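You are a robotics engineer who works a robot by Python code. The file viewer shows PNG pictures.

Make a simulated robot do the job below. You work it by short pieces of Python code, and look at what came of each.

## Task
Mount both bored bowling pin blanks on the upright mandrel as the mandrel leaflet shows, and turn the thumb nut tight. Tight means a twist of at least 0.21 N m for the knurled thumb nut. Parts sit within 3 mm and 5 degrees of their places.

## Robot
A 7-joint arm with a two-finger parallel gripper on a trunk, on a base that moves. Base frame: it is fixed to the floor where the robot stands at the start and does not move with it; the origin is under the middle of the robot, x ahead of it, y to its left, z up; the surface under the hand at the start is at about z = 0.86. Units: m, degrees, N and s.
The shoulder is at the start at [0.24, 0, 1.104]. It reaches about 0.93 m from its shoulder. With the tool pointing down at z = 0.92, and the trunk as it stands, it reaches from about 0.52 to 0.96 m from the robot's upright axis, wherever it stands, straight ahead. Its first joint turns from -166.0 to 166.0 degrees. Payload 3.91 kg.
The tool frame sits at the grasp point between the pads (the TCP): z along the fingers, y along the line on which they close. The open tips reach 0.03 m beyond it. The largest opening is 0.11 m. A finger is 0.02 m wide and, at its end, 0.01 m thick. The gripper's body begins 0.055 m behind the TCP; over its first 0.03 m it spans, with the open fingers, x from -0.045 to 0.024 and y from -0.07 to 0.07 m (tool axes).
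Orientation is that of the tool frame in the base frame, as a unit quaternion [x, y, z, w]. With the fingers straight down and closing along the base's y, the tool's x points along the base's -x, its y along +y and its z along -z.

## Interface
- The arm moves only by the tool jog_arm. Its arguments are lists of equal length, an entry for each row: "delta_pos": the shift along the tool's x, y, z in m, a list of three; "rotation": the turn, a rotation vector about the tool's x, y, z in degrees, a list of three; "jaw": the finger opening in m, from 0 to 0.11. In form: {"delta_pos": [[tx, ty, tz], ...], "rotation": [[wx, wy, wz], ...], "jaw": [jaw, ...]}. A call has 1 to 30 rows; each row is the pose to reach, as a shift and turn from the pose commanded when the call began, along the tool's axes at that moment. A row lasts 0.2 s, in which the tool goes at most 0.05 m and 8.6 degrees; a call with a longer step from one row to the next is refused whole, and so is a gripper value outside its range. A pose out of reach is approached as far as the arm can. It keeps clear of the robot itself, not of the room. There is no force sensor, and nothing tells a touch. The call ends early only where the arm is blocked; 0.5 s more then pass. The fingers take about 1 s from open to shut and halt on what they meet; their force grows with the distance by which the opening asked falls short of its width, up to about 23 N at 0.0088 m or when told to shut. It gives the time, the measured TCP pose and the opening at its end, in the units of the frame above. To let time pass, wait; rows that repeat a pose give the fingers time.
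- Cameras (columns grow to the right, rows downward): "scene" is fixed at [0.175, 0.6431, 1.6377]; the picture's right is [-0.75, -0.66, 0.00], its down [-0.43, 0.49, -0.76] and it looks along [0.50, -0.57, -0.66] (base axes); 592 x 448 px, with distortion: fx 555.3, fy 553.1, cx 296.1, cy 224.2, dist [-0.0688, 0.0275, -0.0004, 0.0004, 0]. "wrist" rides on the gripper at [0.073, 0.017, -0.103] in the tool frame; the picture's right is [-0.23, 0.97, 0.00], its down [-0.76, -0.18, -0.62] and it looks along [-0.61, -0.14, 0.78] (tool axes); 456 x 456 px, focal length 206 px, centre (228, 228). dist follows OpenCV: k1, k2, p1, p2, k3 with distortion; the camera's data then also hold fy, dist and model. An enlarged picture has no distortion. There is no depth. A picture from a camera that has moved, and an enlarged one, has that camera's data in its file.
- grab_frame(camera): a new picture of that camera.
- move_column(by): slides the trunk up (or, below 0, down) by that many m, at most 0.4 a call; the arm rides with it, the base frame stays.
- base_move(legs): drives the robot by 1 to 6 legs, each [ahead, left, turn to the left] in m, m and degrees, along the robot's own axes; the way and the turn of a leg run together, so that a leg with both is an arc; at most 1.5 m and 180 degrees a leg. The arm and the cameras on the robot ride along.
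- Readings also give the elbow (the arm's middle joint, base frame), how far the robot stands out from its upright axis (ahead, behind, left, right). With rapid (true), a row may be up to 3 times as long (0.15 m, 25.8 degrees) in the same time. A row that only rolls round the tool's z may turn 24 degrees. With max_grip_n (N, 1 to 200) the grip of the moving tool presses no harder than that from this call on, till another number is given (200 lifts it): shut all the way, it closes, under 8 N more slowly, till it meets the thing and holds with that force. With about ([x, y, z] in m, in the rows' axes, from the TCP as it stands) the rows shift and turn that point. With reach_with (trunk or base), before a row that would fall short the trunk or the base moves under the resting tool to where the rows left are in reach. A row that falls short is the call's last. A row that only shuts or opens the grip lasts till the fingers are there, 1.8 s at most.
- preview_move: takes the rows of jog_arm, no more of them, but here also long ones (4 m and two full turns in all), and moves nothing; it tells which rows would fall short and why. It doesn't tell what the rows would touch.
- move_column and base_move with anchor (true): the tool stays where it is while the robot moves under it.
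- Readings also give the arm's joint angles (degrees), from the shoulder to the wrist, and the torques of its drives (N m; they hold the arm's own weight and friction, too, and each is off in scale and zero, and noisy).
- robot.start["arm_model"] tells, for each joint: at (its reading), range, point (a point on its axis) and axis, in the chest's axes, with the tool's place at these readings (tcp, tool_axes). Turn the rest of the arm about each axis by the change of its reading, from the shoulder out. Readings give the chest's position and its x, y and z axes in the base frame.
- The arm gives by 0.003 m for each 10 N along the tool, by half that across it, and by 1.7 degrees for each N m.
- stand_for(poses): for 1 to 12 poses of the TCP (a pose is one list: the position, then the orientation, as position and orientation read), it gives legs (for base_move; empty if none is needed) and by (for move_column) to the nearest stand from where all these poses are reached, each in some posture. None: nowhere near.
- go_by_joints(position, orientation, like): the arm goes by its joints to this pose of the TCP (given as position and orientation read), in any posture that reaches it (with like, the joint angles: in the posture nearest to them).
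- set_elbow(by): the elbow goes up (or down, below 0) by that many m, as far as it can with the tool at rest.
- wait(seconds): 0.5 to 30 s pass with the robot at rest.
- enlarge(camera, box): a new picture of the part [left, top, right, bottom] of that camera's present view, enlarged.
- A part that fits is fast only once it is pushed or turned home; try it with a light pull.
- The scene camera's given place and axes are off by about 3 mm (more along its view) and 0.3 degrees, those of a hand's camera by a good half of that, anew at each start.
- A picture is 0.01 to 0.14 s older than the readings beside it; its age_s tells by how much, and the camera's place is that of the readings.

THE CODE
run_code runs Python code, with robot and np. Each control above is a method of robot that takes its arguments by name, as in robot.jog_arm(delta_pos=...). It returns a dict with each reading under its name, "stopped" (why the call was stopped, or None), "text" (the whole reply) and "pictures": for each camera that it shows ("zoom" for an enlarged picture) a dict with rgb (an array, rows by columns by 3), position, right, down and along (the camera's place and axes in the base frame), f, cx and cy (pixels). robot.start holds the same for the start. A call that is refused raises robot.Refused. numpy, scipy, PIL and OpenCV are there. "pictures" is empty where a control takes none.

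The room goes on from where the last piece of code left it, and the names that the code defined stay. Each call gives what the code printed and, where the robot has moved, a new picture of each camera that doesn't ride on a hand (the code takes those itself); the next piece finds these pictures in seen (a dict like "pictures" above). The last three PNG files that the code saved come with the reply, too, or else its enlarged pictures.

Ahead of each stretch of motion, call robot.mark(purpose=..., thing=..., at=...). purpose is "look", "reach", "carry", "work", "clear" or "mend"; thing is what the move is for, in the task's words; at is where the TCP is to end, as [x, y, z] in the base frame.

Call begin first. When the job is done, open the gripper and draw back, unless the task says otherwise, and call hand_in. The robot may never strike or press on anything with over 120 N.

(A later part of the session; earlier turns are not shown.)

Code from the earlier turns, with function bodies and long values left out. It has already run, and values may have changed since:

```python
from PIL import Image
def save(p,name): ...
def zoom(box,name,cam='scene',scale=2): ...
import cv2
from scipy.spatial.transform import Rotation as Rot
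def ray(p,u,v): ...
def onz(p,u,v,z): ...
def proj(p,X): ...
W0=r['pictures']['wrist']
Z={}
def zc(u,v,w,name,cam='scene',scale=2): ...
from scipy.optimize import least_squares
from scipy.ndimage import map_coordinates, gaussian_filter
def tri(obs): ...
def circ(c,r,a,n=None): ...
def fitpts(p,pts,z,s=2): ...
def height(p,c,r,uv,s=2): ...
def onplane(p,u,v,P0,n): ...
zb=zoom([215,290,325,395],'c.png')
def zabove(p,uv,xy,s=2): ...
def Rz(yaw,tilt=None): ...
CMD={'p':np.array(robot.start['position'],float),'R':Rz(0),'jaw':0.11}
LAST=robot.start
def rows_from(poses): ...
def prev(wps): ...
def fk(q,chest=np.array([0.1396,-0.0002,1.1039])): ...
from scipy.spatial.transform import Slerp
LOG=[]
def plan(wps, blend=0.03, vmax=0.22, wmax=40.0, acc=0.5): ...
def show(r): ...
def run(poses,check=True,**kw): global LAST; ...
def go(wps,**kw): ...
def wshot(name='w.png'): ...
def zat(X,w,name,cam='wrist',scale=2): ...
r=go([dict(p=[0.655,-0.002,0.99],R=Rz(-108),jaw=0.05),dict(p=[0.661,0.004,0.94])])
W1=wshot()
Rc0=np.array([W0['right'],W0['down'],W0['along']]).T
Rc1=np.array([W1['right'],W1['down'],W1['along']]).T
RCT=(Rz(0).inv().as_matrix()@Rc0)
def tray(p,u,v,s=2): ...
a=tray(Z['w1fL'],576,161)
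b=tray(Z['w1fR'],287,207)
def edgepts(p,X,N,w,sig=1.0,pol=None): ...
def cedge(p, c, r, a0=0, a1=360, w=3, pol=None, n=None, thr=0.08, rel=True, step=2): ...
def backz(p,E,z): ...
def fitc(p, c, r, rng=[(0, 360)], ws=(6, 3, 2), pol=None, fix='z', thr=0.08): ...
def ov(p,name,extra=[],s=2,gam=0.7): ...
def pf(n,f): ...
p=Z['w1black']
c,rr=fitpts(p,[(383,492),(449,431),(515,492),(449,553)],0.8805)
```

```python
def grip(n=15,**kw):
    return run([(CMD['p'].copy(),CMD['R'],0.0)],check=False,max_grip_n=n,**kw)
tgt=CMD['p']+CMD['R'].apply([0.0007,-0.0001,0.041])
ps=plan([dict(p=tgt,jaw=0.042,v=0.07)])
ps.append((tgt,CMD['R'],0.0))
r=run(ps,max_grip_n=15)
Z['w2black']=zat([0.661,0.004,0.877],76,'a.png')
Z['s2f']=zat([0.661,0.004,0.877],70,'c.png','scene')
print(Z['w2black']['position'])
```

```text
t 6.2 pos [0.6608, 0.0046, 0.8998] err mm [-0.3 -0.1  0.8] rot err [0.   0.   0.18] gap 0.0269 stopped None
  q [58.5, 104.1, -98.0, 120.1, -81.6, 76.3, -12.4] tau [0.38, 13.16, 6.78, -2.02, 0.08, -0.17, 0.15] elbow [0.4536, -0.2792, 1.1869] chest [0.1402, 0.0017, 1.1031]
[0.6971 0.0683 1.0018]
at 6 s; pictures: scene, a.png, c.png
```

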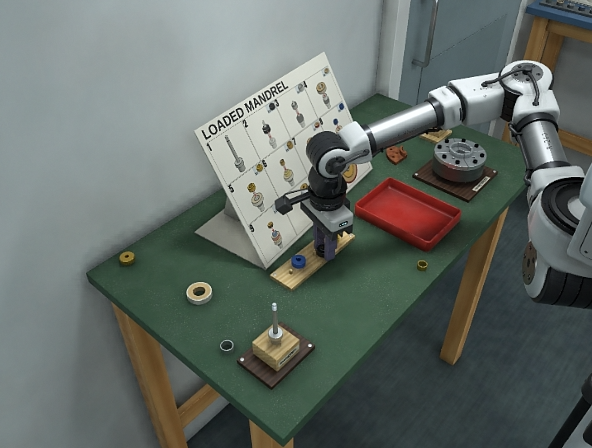

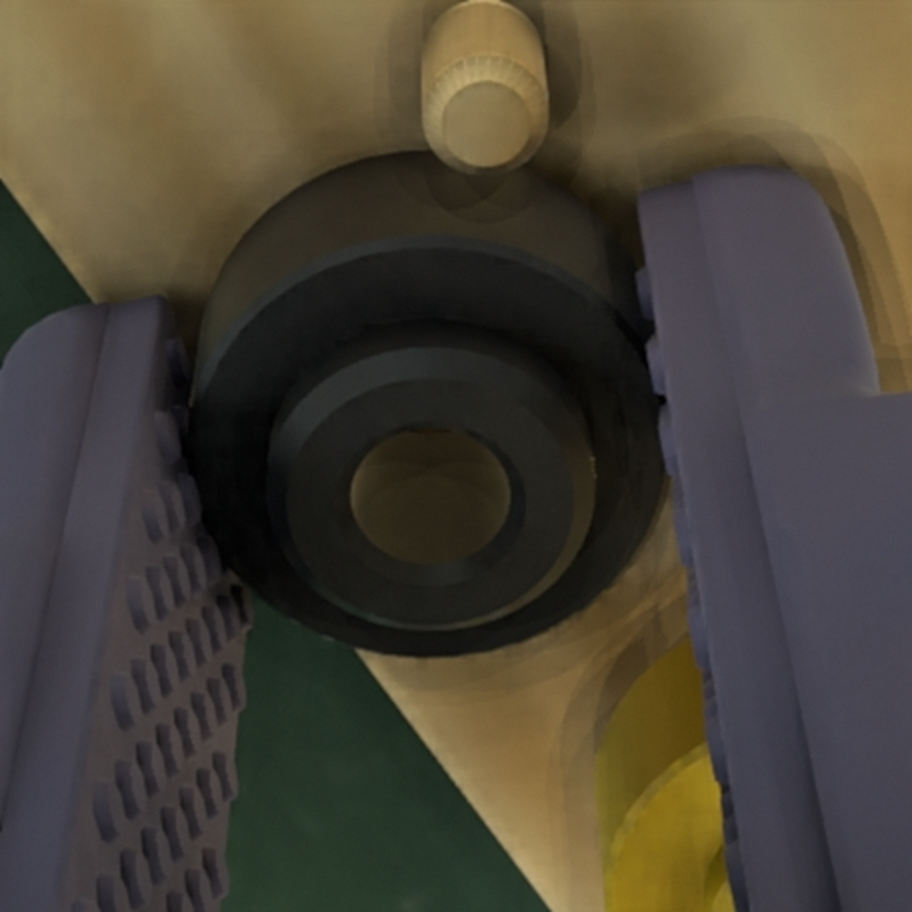

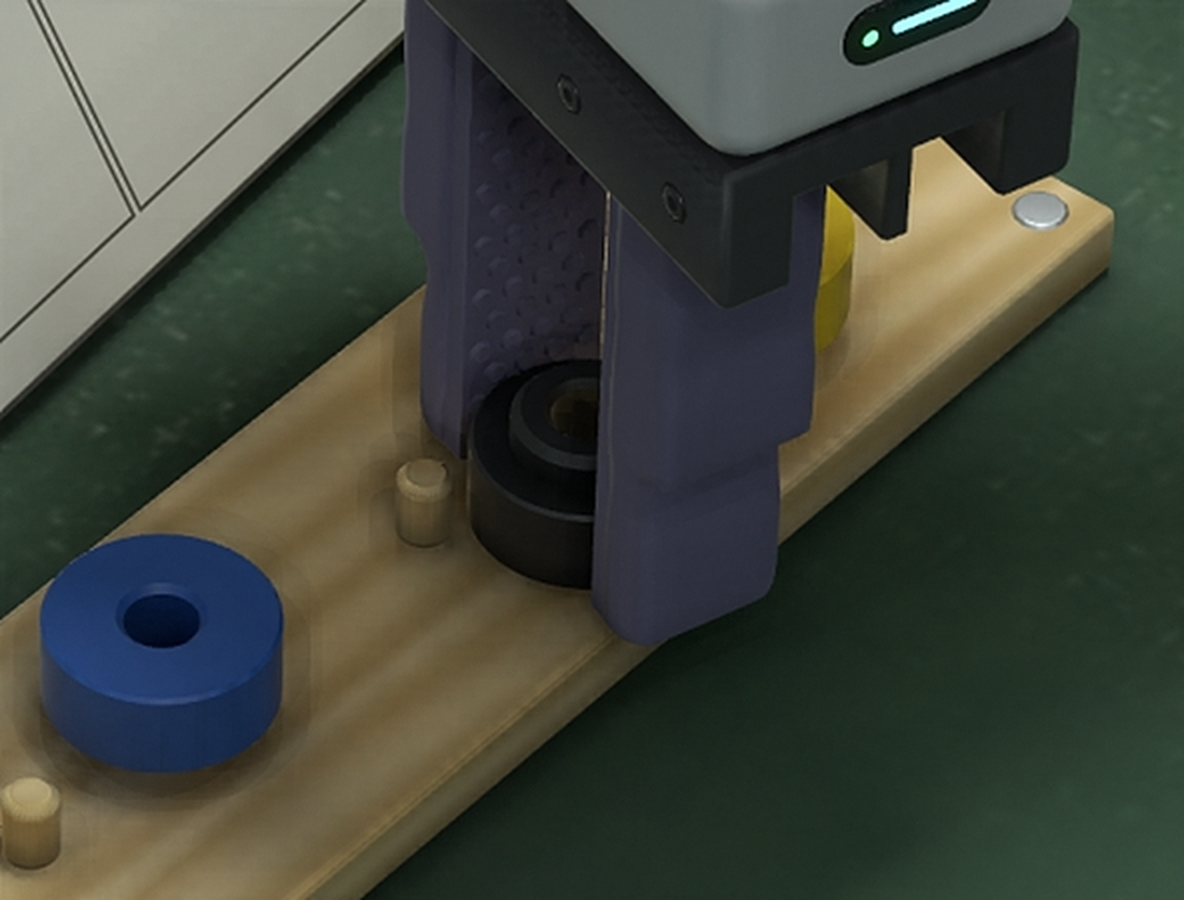

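```python
p=Z['w2black']
c,rr=fitpts(p,[(351,496),(431,430),(510,494),(431,564)],0.8805)
f=fitc(p,c,rr);pf('bore',f)
f=fitc(p,f[0],0.0045,fix='r');pf('bore',f);print('in cam',Rz(-108).inv().apply(f[0]-p['position'])*1000)
robot.mark(purpose='carry',thing='black bushing',at=[0.569,0.244,0.954])
p0=CMD['p'].copy()
r=go([dict(p=p0+[0,0,0.06],v=0.12),dict(p=[0.59,0.19,1.05],b=0.04),dict(p=[0.569,0.2443,1.045],b=0.012),dict(p=[0.569,0.2443,1.030],v=0.06)])
MX=np.array([0.569,0.2433])
W3=wshot()
Z['w3']=zat([*MX,0.985],110,'a.png')
Z['s3']=zat([*MX,0.975],90,'c.png','scene')
```

```text
bore [659.22   4.2  880.5 ] D 9.12 res 0.025 178
bore [659.72   5.05 882.11] D 9.0 res 0.025 178
in cam [-71.70504804 -16.00831374 119.6946415 ]
t 9.1 pos [0.5677, 0.2459, 1.0294] err mm [-1.3  1.6 -0.6] rot err [-0.07  0.09  0.18] gap 0.0269 stopped None
  q [25.8, 108.9, -80.1, 118.2, -68.7, 89.5, 21.9] tau [0.44, 12.98, 7.58, -3.5, -0.06, -0.19, 0.21] elbow [0.5579, -0.116, 1.2261] chest [0.1403, 0.0018, 1.103]
at 9 s; pictures: scene, w.png, a.png, c.png
```

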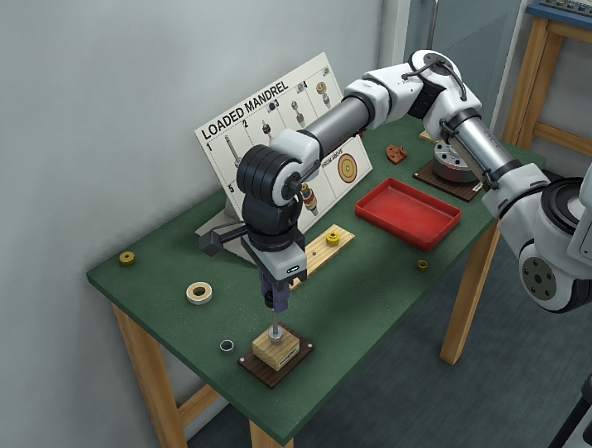

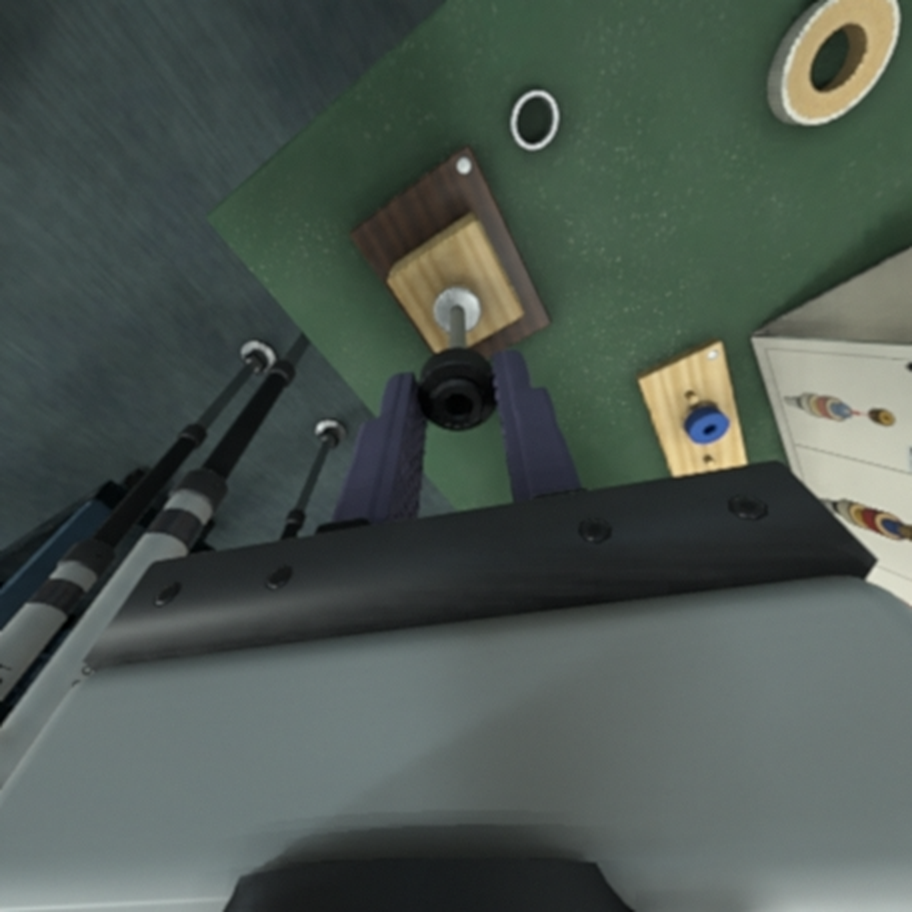

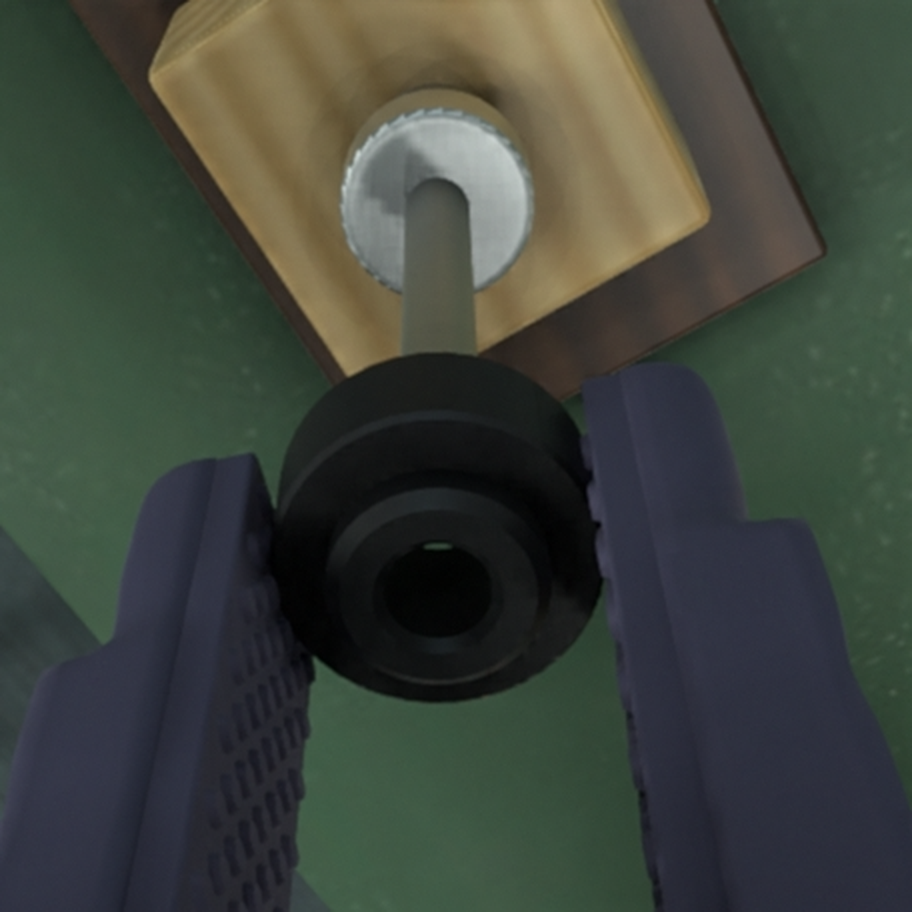

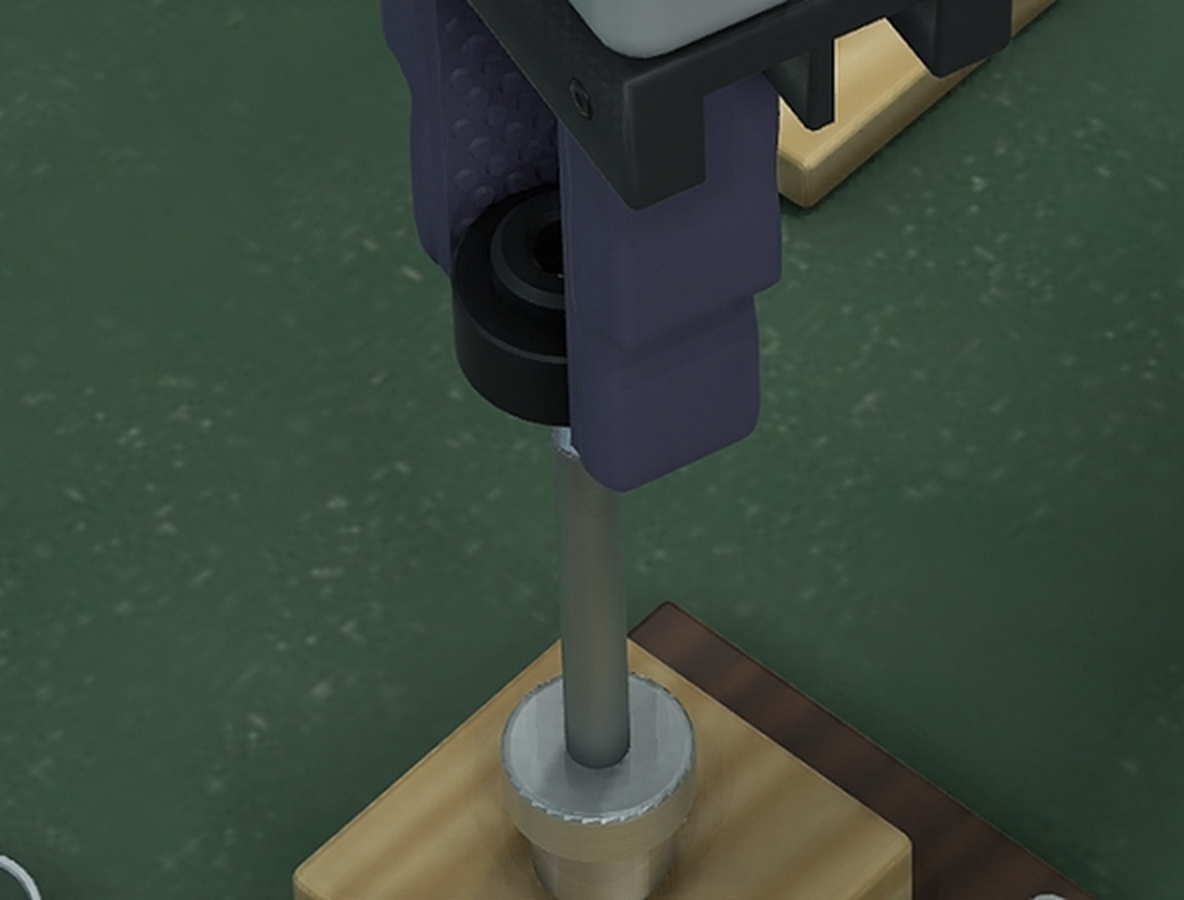

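```python
Z['w3b']=zat([*MX,0.975],76,'a.png')
p=Z['w3b'];cam=p['position']
RT=CMD['R']
def incam(p,c): return (CMD['R'].inv().apply(c-p['position'])*1000).round(2)
c0=cam+RT.apply([-0.0717,-0.016,0.1197+0.0035])
f=fitc(p,c0,0.014,[(-70,70),(140,220)],fix='r',ws=(3,2));pf('outer top',f);print(incam(p,f[0]))
f2=fitc(p,c0-[0,0,0.011],0.014,[(-55,55)],fix='zr',ws=(4,2));pf('outer bot',f2);print(incam(p,f2[0]))
c0=cam+RT.apply([-0.0717,-0.016,0.2115])
g=fitc(p,c0,0.012,[(-145,-75),(75,145)],fix='r',ws=(8,4,2));pf('collar',g);print(incam(p,g[0]))
g2=fitc(p,g[0]+[0,0,0.0008],0.004,[(-75,75)],fix='zr',ws=(4,2));pf('rod',g2);print(incam(p,g2[0]))
ov(p,'a.png')
p=Z['s3']
g=fitc(p,[0.569,0.2433,0.9192],0.012,[(-150,-75),(75,150)],fix='z',ws=(3,2));pf('s collar',g)
f=fitc(p,[0.569,0.2433,0.9965],0.014,[(-80,-10)],fix='zr',ws=(8,4,2));pf('s bot',f)
f=fitc(p,[0.569,0.2433,1.0075],0.014,[(-110,-10)],fix='zr',ws=(5,3,2),thr=0.04);pf('s top',f)
ov(p,'c.png')
```

```text
outer top [ 567.14  243.66 1004.4 ] D 28.0 res 0.015 74
[-73.81 -16.35 127.1 ]
outer bot [568.46 245.93 997.3 ] D 28.0 res 0.016 55
[-71.24 -15.8  134.2 ]
collar [566.14 242.36 910.88] D 24.0 res 0.066 69
[-75.35 -16.9  220.62]
rod [566.55 242.34 911.68] D 8.0 res 0.022 74
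[-75.24 -16.51 219.82]
s collar [568.8  243.41 919.2 ] D 22.9 res 0.058 75
s bot [569.01 244.44 996.5 ] D 28.0 res 0.024 35
s top [ 569.37  243.59 1007.5 ] D 28.0 res 0.039 45
at 9 s; pictures: a.png, c.png
```

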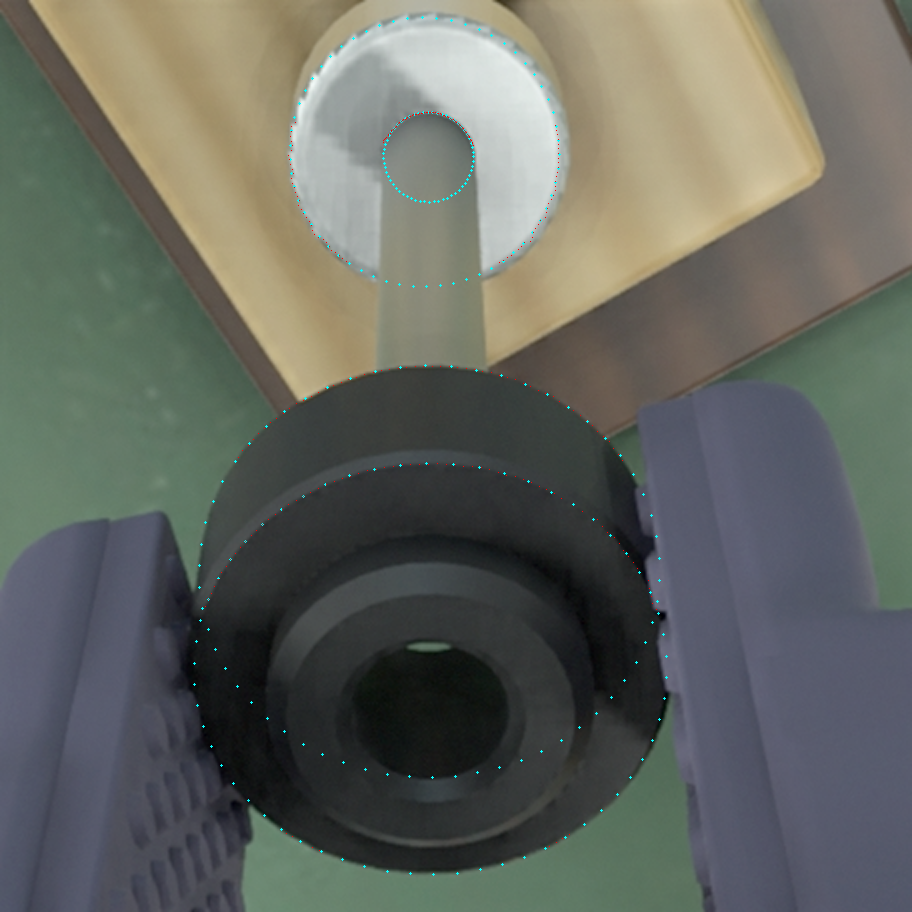

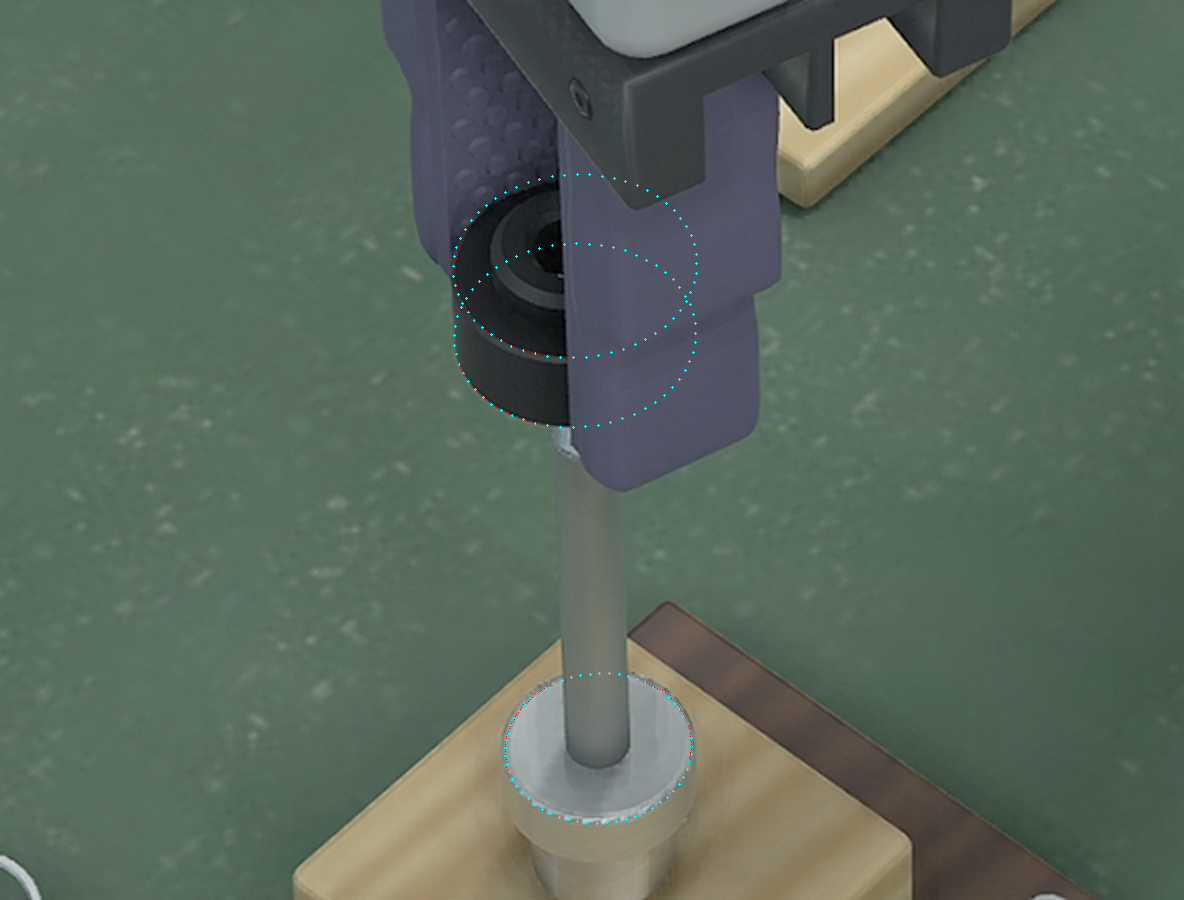

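```python
MC=np.array([0.5687,0.2436])
r=go([dict(p=[*MC,1.027],v=0.02,b=0.001),dict(p=[*MC,1.014],v=0.025),dict(p=[*MC,0.960],v=0.07),dict(p=[*MC,0.9533],v=0.025)])
Z['w4']=zat([*MX,0.93],76,'a.png')
Z['s4']=zat([*MX,0.935],70,'c.png','scene')
```

```text
t 11.5 pos [0.5678, 0.2449, 0.954] err mm [-0.9  1.3  0.7] rot err [-0.07  0.09  0.18] gap 0.0269 stopped None
  q [24.9, 104.3, -89.0, 121.5, -77.2, 83.5, 23.8] tau [-0.04, 13.2, 7.26, -2.84, -0.29, -0.25, 0.17] elbow [0.5715, -0.1146, 1.1928] chest [0.1401, 0.0017, 1.1031]
at 11 s; pictures: scene, a.png, c.png
```

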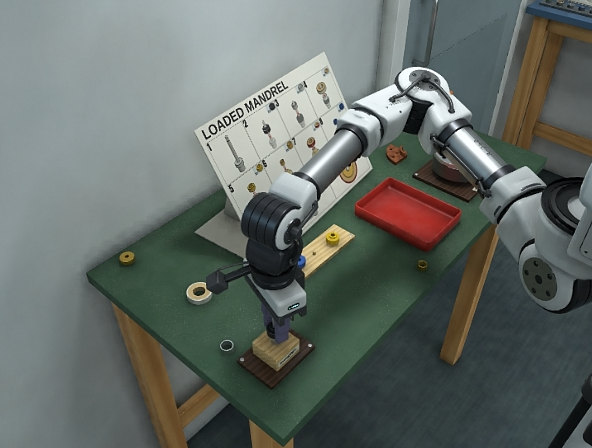

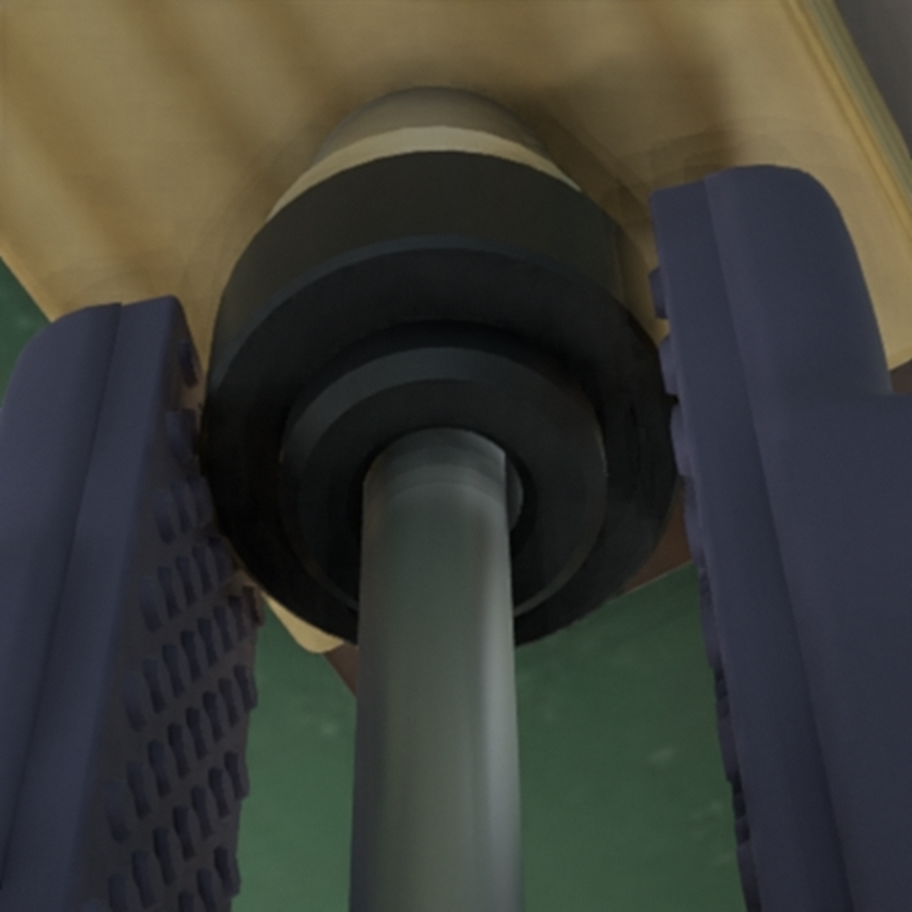

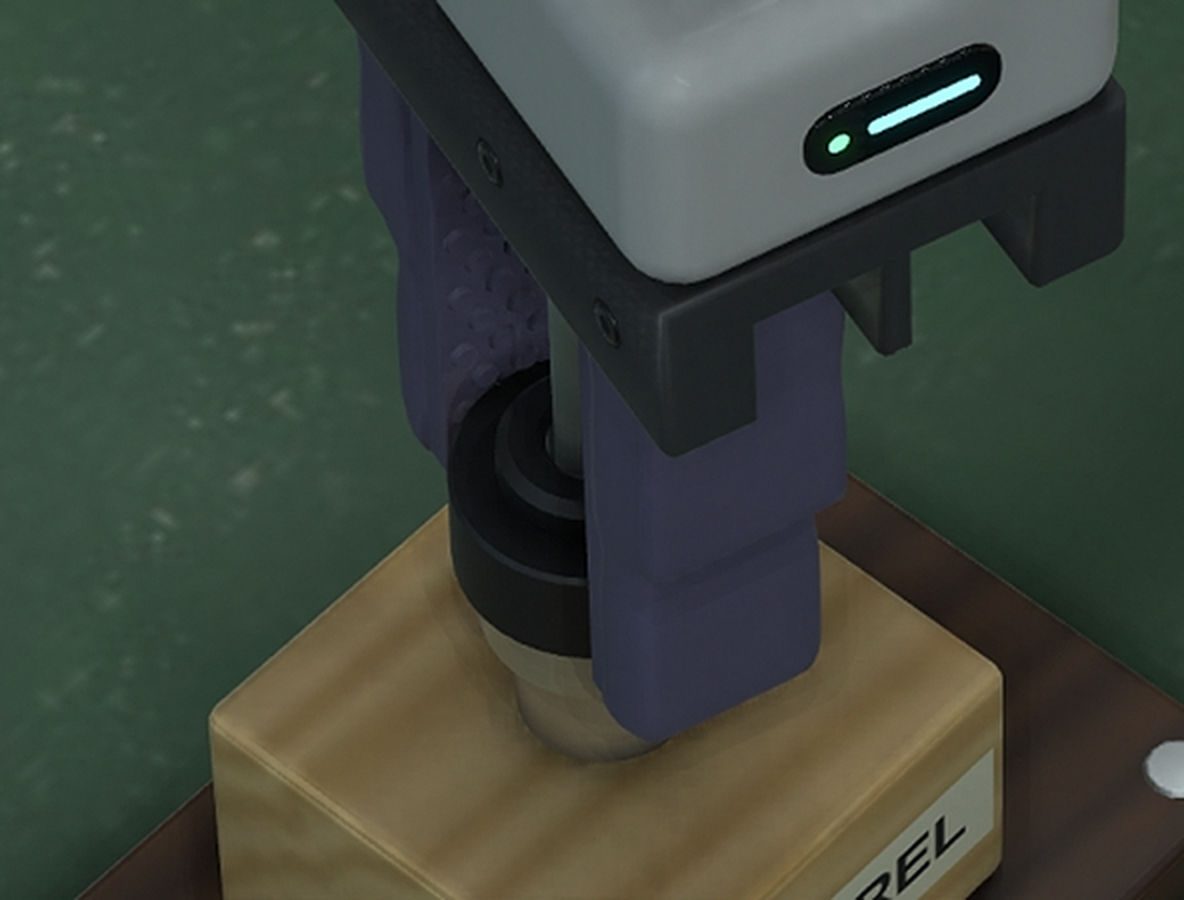

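```python
print('plate',[onz(zb,u/2,v/2,0.8665).round(4) for u,v in [(310,597),(606,826),(975,472),(685,268)]])
p=Z['gtube']
c,rr=fitpts(p,[(421,450),(630,270),(808,412),(598,591)],0.8692);f=fitc(p,c,rr,ws=(2,2));pf('tube outer',f);GT=f[0]
c,rr=fitpts(p,[(445,445),(628,296),(783,412),(602,567)],0.8692);pf('tube inner',fitc(p,c,rr,ws=(2,2)))
print('bottom z',height(p,GT,f[1],(615,709)))
p=Z['white']
c,rr=fitpts(p,[(262,435),(635,158),(927,375),(560,649)],0.8692);f=fitc(p,c,rr,ws=(2,2));pf('white outer',f);WB=f[0]
c,rr=fitpts(p,[(430,420),(617,281),(761,385),(575,524)],0.8692);pf('white inner',fitc(p,c,rr,ws=(2,2)))
print('bottom z',height(p,WB,f[1],(570,756)))
p=Z['brass']
c,rr=fitpts(p,[(455,400),(585,312),(747,432),(620,518)],0.8692);f=fitc(p,c,rr,ws=(2,2));pf('brass outer',f);BT=f[0]
c,rr=fitpts(p,[(477,402),(590,332),(724,428),(617,499)],0.8692);pf('brass inner',fitc(p,c,rr,ws=(2,2)))
print('bottom z',height(p,BT,f[1],(595,636)))
p=Z['w2black']
for n,pts,z in [('step od',[(270,475),(432,345),(595,475),(432,628)],0.8818),('step top',[(287,505),(432,380),(575,500),(432,625)],0.883)]:
    print(n,fitpts(p,pts,z))
```

```text
plate [array([0.6074, 0.2984, 0.8665]), array([0.529 , 0.2975, 0.8665]), array([0.5286, 0.1899, 0.8665]), array([0.6072, 0.1898, 0.8665])]
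tube outer [639.78 290.09 869.2 ] D 22.24 res 0.032 166
tube inner [639.76 290.1  869.2 ] D 19.12 res 0.012 165
bottom z 0.8579466547861461
white outer [768.47 238.55 869.2 ] D 46.63 res 0.026 180
white inner [768.32 238.66 869.2 ] D 23.06 res 0.016 180
bottom z 0.8580522054737493
brass outer [493.87 -96.92 869.2 ] D 19.25 res 0.039 175
brass inner [493.84 -96.88 869.2 ] D 16.06 res 0.032 175
bottom z 0.8579909837315375
step od (array([0.65988523, 0.00511868, 0.8818    ]), np.float64(0.009236977304124904))
step top (array([0.65970316, 0.00498169, 0.883     ]), np.float64(0.008050275191137726))
at 11 s; pictures: none, as the robot has not moved
```

```python
robot.mark(purpose='clear',thing='black bushing',at=[0.5687,0.2436,1.035])
run([(CMD['p'].copy(),CMD['R'],0.036)],check=False)
robot.mark(purpose='reach',thing='grey tube',at=[0.6396,0.2905,0.891])
r=go([dict(p=[*MC,1.05],v=0.15,b=0.02),dict(p=[0.6396,0.2905,1.05],R=Rz(-130),b=0.03),dict(p=[0.6396,0.2905,0.925],R=Rz(-135),jaw=0.034)])
W5=wshot()
Z['w5']=zat(GT,76,'a.png')
Z['s5']=zat([0.61,0.27,0.93],150,'c.png','scene')
```

```text
t 12.2 pos [0.5675, 0.2444, 0.953] err mm [-1.2  0.8 -0.3] rot err [-0.07  0.09  0.18] gap 0.0358 stopped None
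  q [25.0, 104.3, -89.1, 121.5, -77.3, 83.4, 23.8] tau [0.13, 13.36, 7.89, -2.27, 0.05, -0.07, 0.22] elbow [0.5732, -0.1149, 1.1918] chest [0.1403, 0.0018, 1.1029]
t 14.9 pos [0.638, 0.2901, 0.925] err mm [-1.6 -0.4  0. ] rot err [-0.04  0.11  0.28] gap 0.034 stopped None
  q [16.3, 100.9, -94.5, 105.1, -80.4, 83.0, 42.6] tau [0.37, 16.37, 8.9, -1.33, -0.02, -0.11, 0.2] elbow [0.5914, -0.0664, 1.1719] chest [0.1395, -0.0007, 1.1036]
at 15 s; pictures: scene, w.png, a.png, c.png
```

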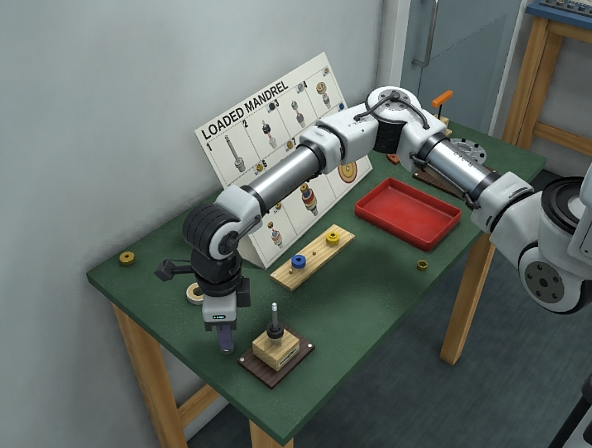

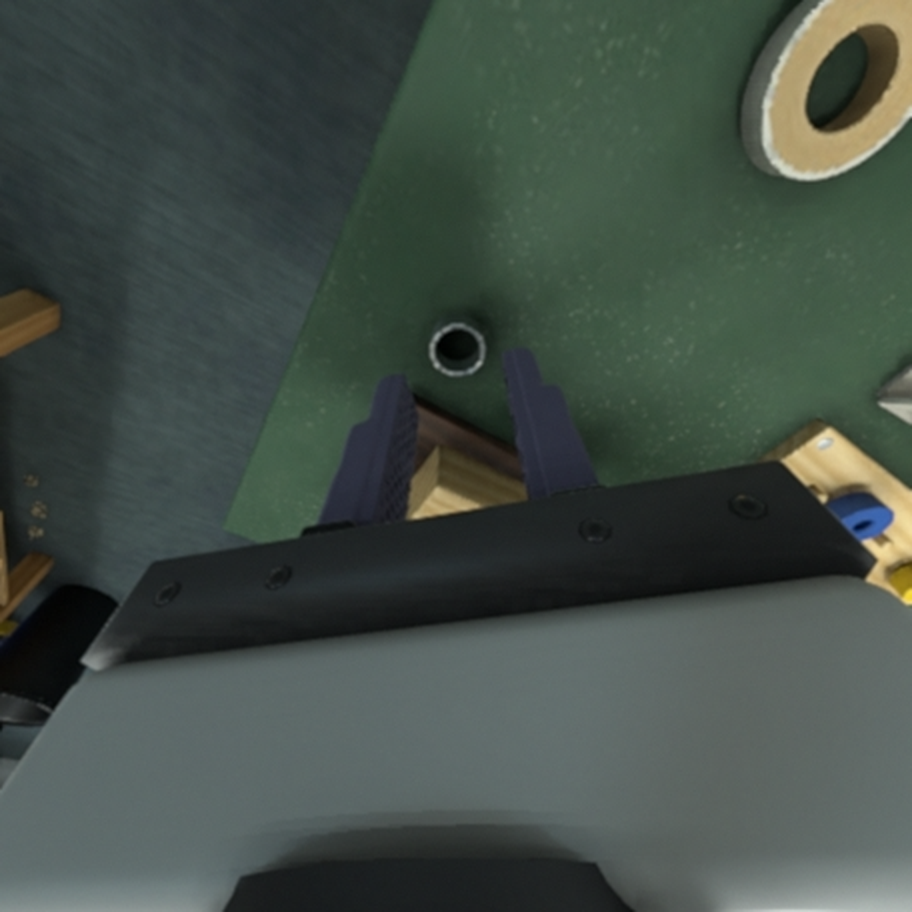

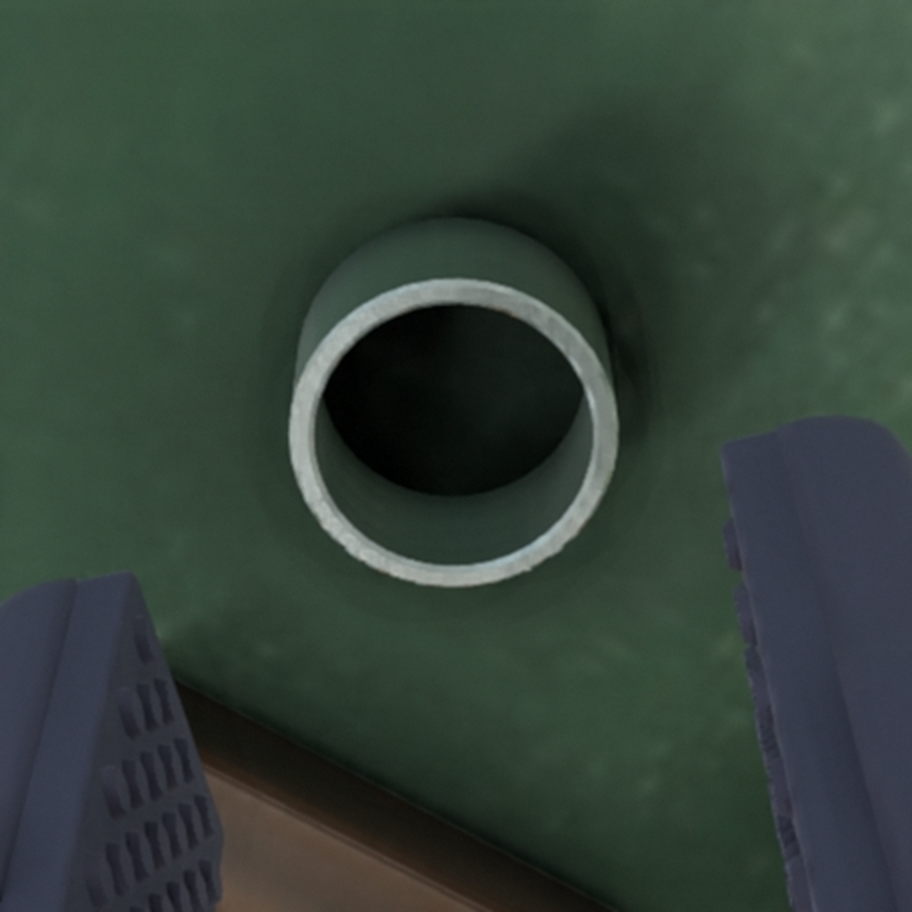

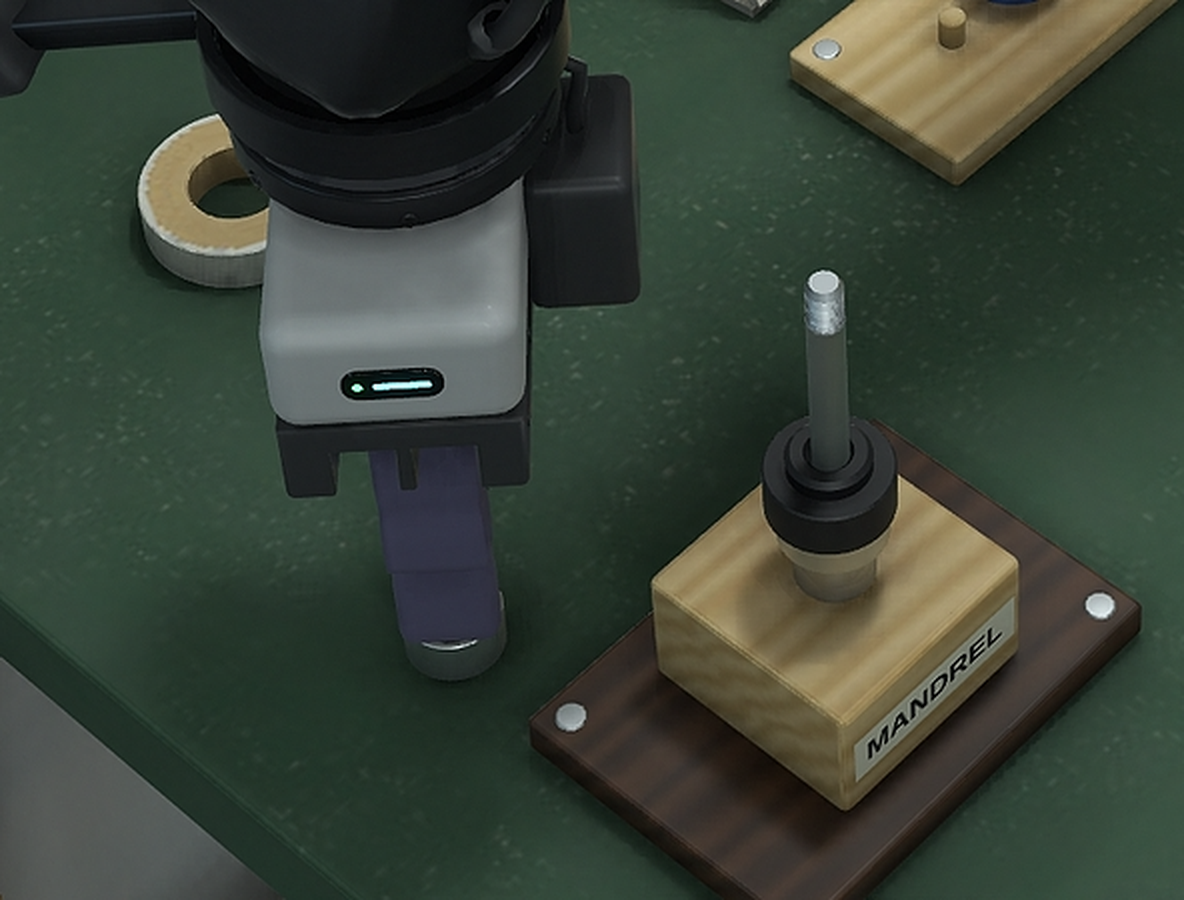

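```python
FC=np.array([-0.0716,-0.0158])  # finger centre line in tool axes, from the wrist camera
DZ=0.1009  # camera height (scene frame) above commanded z
def fixcam(p):
    # put a wrist picture at the commanded pose (scene frame), with the commanded orientation
    q={k:v for k,v in p.items() if k not in('_ov',)}
    P,R=p['cmd'];M=R.as_matrix()@RCT
    q['position']=P+R.apply([-FC[0],-FC[1],-DZ]);q['right'],q['down'],q['along']=M.T
    return q
def rel(p,c): return (p['cmd'][1].inv().apply(np.array(c)-p['cmd'][0])*1000).round(2)
p=fixcam(Z['w5'])
c,rr=fitpts(p,[(289,435),(454,279),(619,435),(454,587)],0.8693);f=fitc(p,c,rr,ws=(2,2),pol=-1);pf('outer',f);print(rel(p,f[0]))
c,rr=fitpts(p,[(315,435),(454,304),(593,435),(454,566)],0.8693);g=fitc(p,c,rr,ws=(2,2),pol=1);pf('inner',g);print(rel(p,g[0]))
d=rel(p,(f[0]+g[0])/2)/1000
assert np.hypot(d[0],d[1])<0.003
tgt=CMD['p']+CMD['R'].apply([d[0],d[1],0]);tgt[2]=0.8912
ps=plan([dict(p=tgt,v=0.07)]);ps.append((tgt,CMD['R'],0.0))
r=run(ps,max_grip_n=12)
Z['w6']=zat(GT,76,'a.png')
Z['s6']=zat([*MX,0.935],50,'c.png','scene')
```

```text
outer [641.71 292.08 869.3 ] D 22.08 res 0.023 179
[ 2.61  0.37 55.7 ]
inner [641.68 292.05 869.3 ] D 18.72 res 0.017 180
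[ 2.57  0.37 55.7 ]
t 17.4 pos [0.6408, 0.2922, 0.8921] err mm [-0.9  0.1  0.9] rot err [-0.09  0.21  0.28] gap 0.0218 stopped None
  q [15.7, 97.9, -97.2, 104.5, -83.9, 81.2, 42.7] tau [-0.49, 16.37, 8.6, -1.42, -0.01, -0.13, 0.24] elbow [0.5943, -0.0614, 1.1497] chest [0.1411, -0.0003, 1.1027]
at 17 s; pictures: scene, a.png, c.png
```

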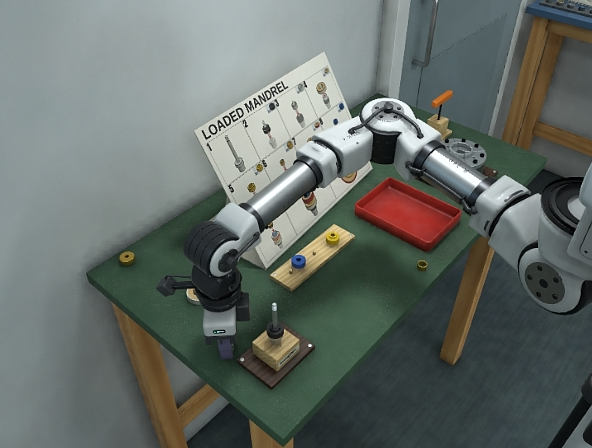

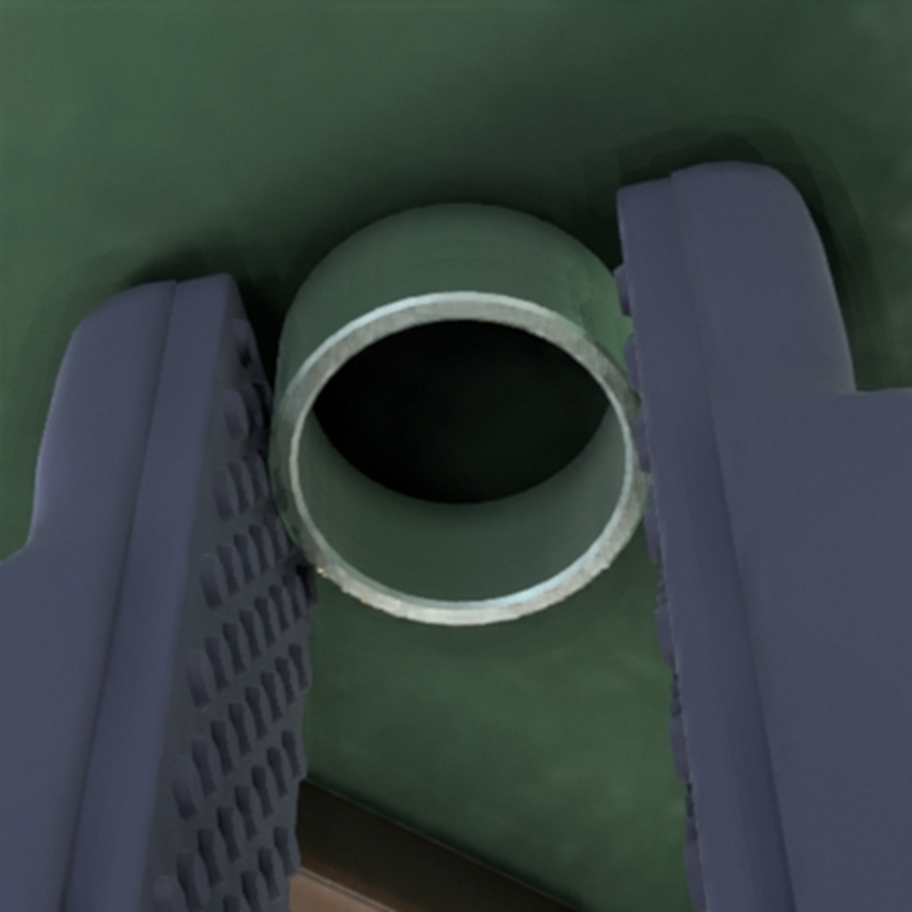

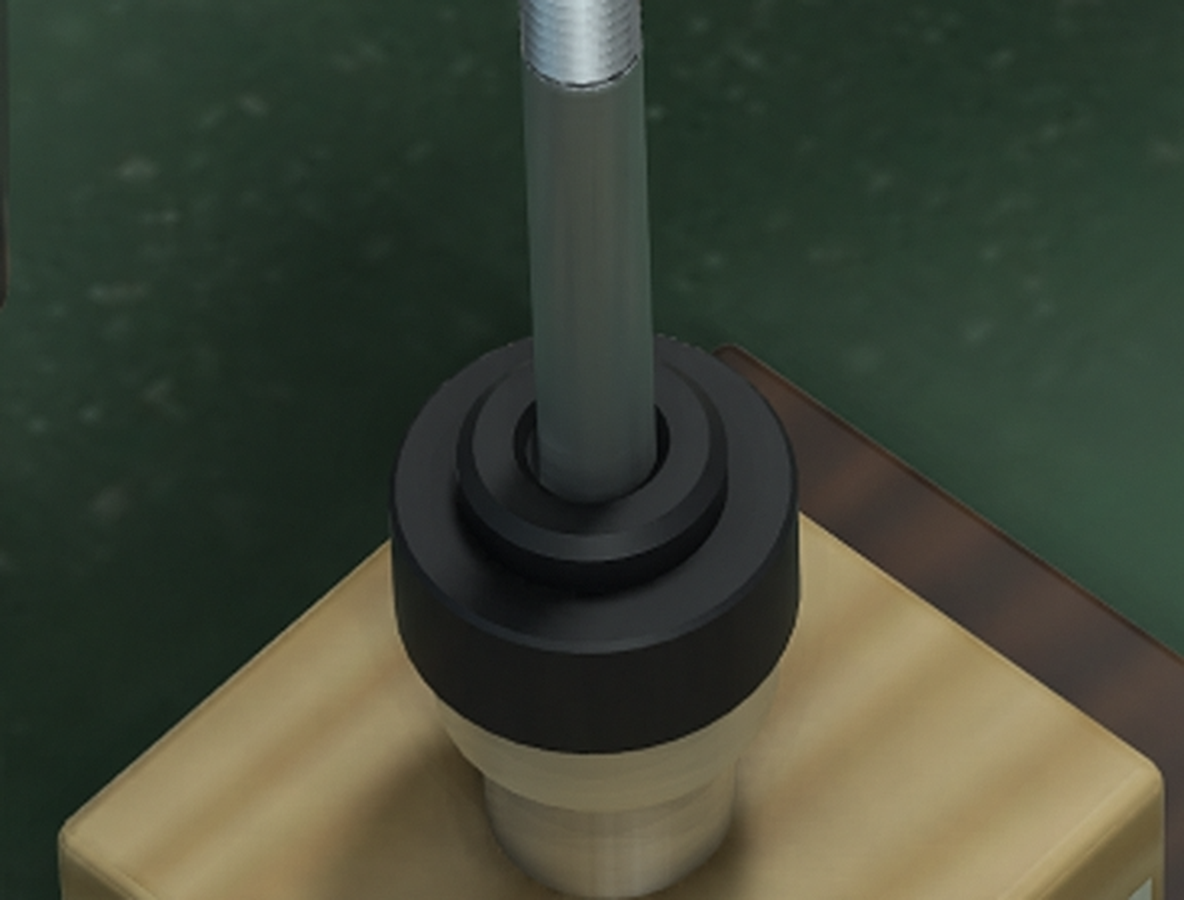

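```python
p=fixcam(Z['w6'])
c,rr=fitpts(p,[(272,460),(462,292),(649,460),(462,624)],0.8693);f=fitc(p,c,rr,[(-50,50),(130,230)],ws=(2,2),pol=-1);pf('outer',f);print(rel(p,f[0]))
c,rr=fitpts(p,[(299,460),(462,320),(625,460),(462,601)],0.8693);g=fitc(p,c,rr,ws=(2,2),pol=1);pf('inner',g);print(rel(p,g[0]))
h=fitc(p,g[0]-[0,0,0.0112],g[1],[(130,230)],ws=(5,3,2),fix='zr',pol=1);pf('inner bottom',h);print(rel(p,h[0]))
ov(p,'a.png')
p=Z['s6']
for n,pts,z in [('black top edge',[(389,495),(590,654),(799,485),(450,613),(740,608)],0.9312),('step top',[(472,445),(590,535),(712,440)],0.9367),('step od',[(456,462),(590,562),(728,455)],0.9355)]:
    c,rr=fitpts(p,pts,z);print(n,c,rr*2)
c,rr=fitpts(p,[(389,495),(590,654),(799,485),(450,613),(740,608)],0.9312);print('bottom',height(p,c,rr,(595,753)),'step base',height(p,c,0.0092,(592,590)))
```

```text
outer [641.18 291.62 869.3 ] D 22.13 res 0.017 94
[-0.68 -0.04 21.9 ]
inner [641.17 291.59 869.3 ] D 18.77 res 0.019 180
[-0.71 -0.03 21.9 ]
inner bottom [641.07 291.56 858.1 ] D 18.77 res 0.017 50
[-0.81 -0.08 33.1 ]
black top edge [0.56932929 0.2433518  0.9312    ] 0.028032684541953297
step top [0.56938353 0.24336565 0.9367    ] 0.01631130993652599
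step od [0.56924774 0.24355855 0.9355    ] 0.01850806454759602
bottom 0.9206581173343358 step base 0.9321519188696911
at 17 s; pictures: a.png
```

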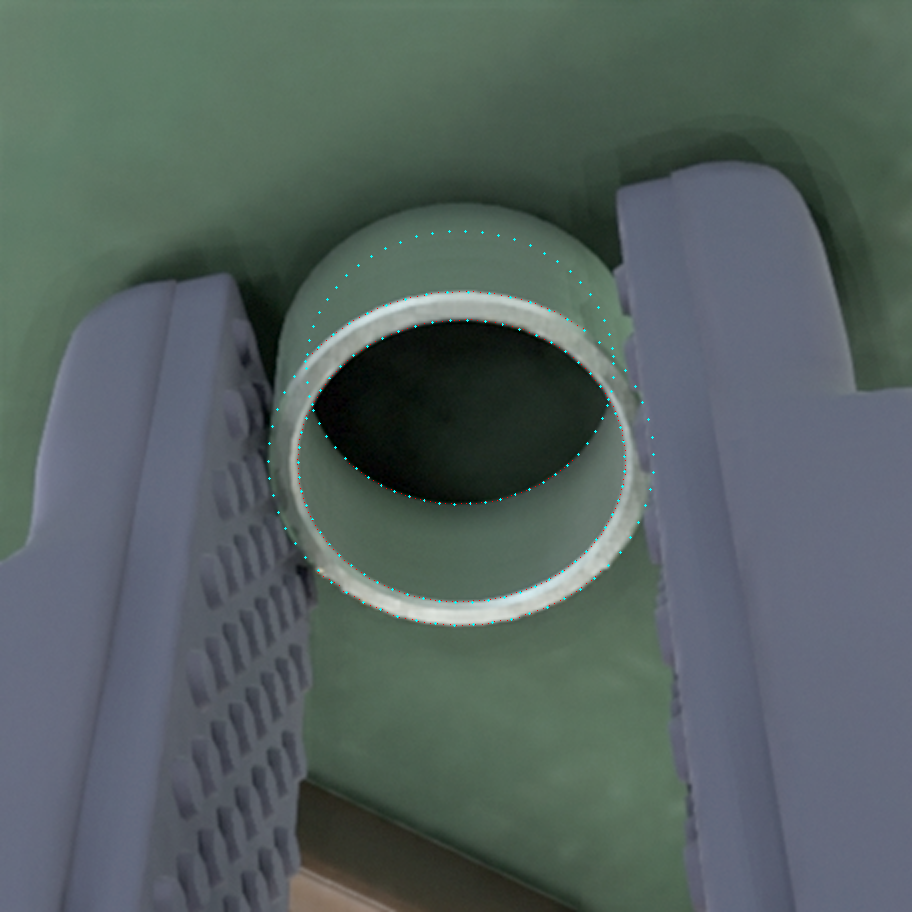

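```python
robot.mark(purpose='carry',thing='grey tube',at=[0.5686,0.2448,0.9655])
p0=CMD['p'].copy();M2=np.array([0.5686,0.2448])
r=go([dict(p=[p0[0],p0[1],0.96],v=0.15),dict(p=[p0[0],p0[1],1.052],R=Rz(-125),b=0.03),dict(p=[*M2,1.052],R=Rz(-108),b=0.018),dict(p=[*M2,1.02],v=0.08),dict(p=[*M2,0.9735],v=0.08)])
Z['w7']=zat([*MX,0.94],76,'a.png')
Z['s7']=zat([*MX,0.94],50,'c.png','scene')
```

```text
t 20.5 pos [0.5671, 0.2439, 0.9735] err mm [-1.5 -0.9  0. ] rot err [0.   0.   0.02] gap 0.0218 stopped None
  q [25.1, 102.2, -84.7, 121.1, -76.9, 88.1, 24.3] tau [-0.3, 13.35, 8.19, -2.23, -0.07, -0.15, 0.23] elbow [0.5743, -0.117, 1.1836] chest [0.141, -0.0003, 1.1023]
at 20 s; pictures: scene, a.png, c.png
```

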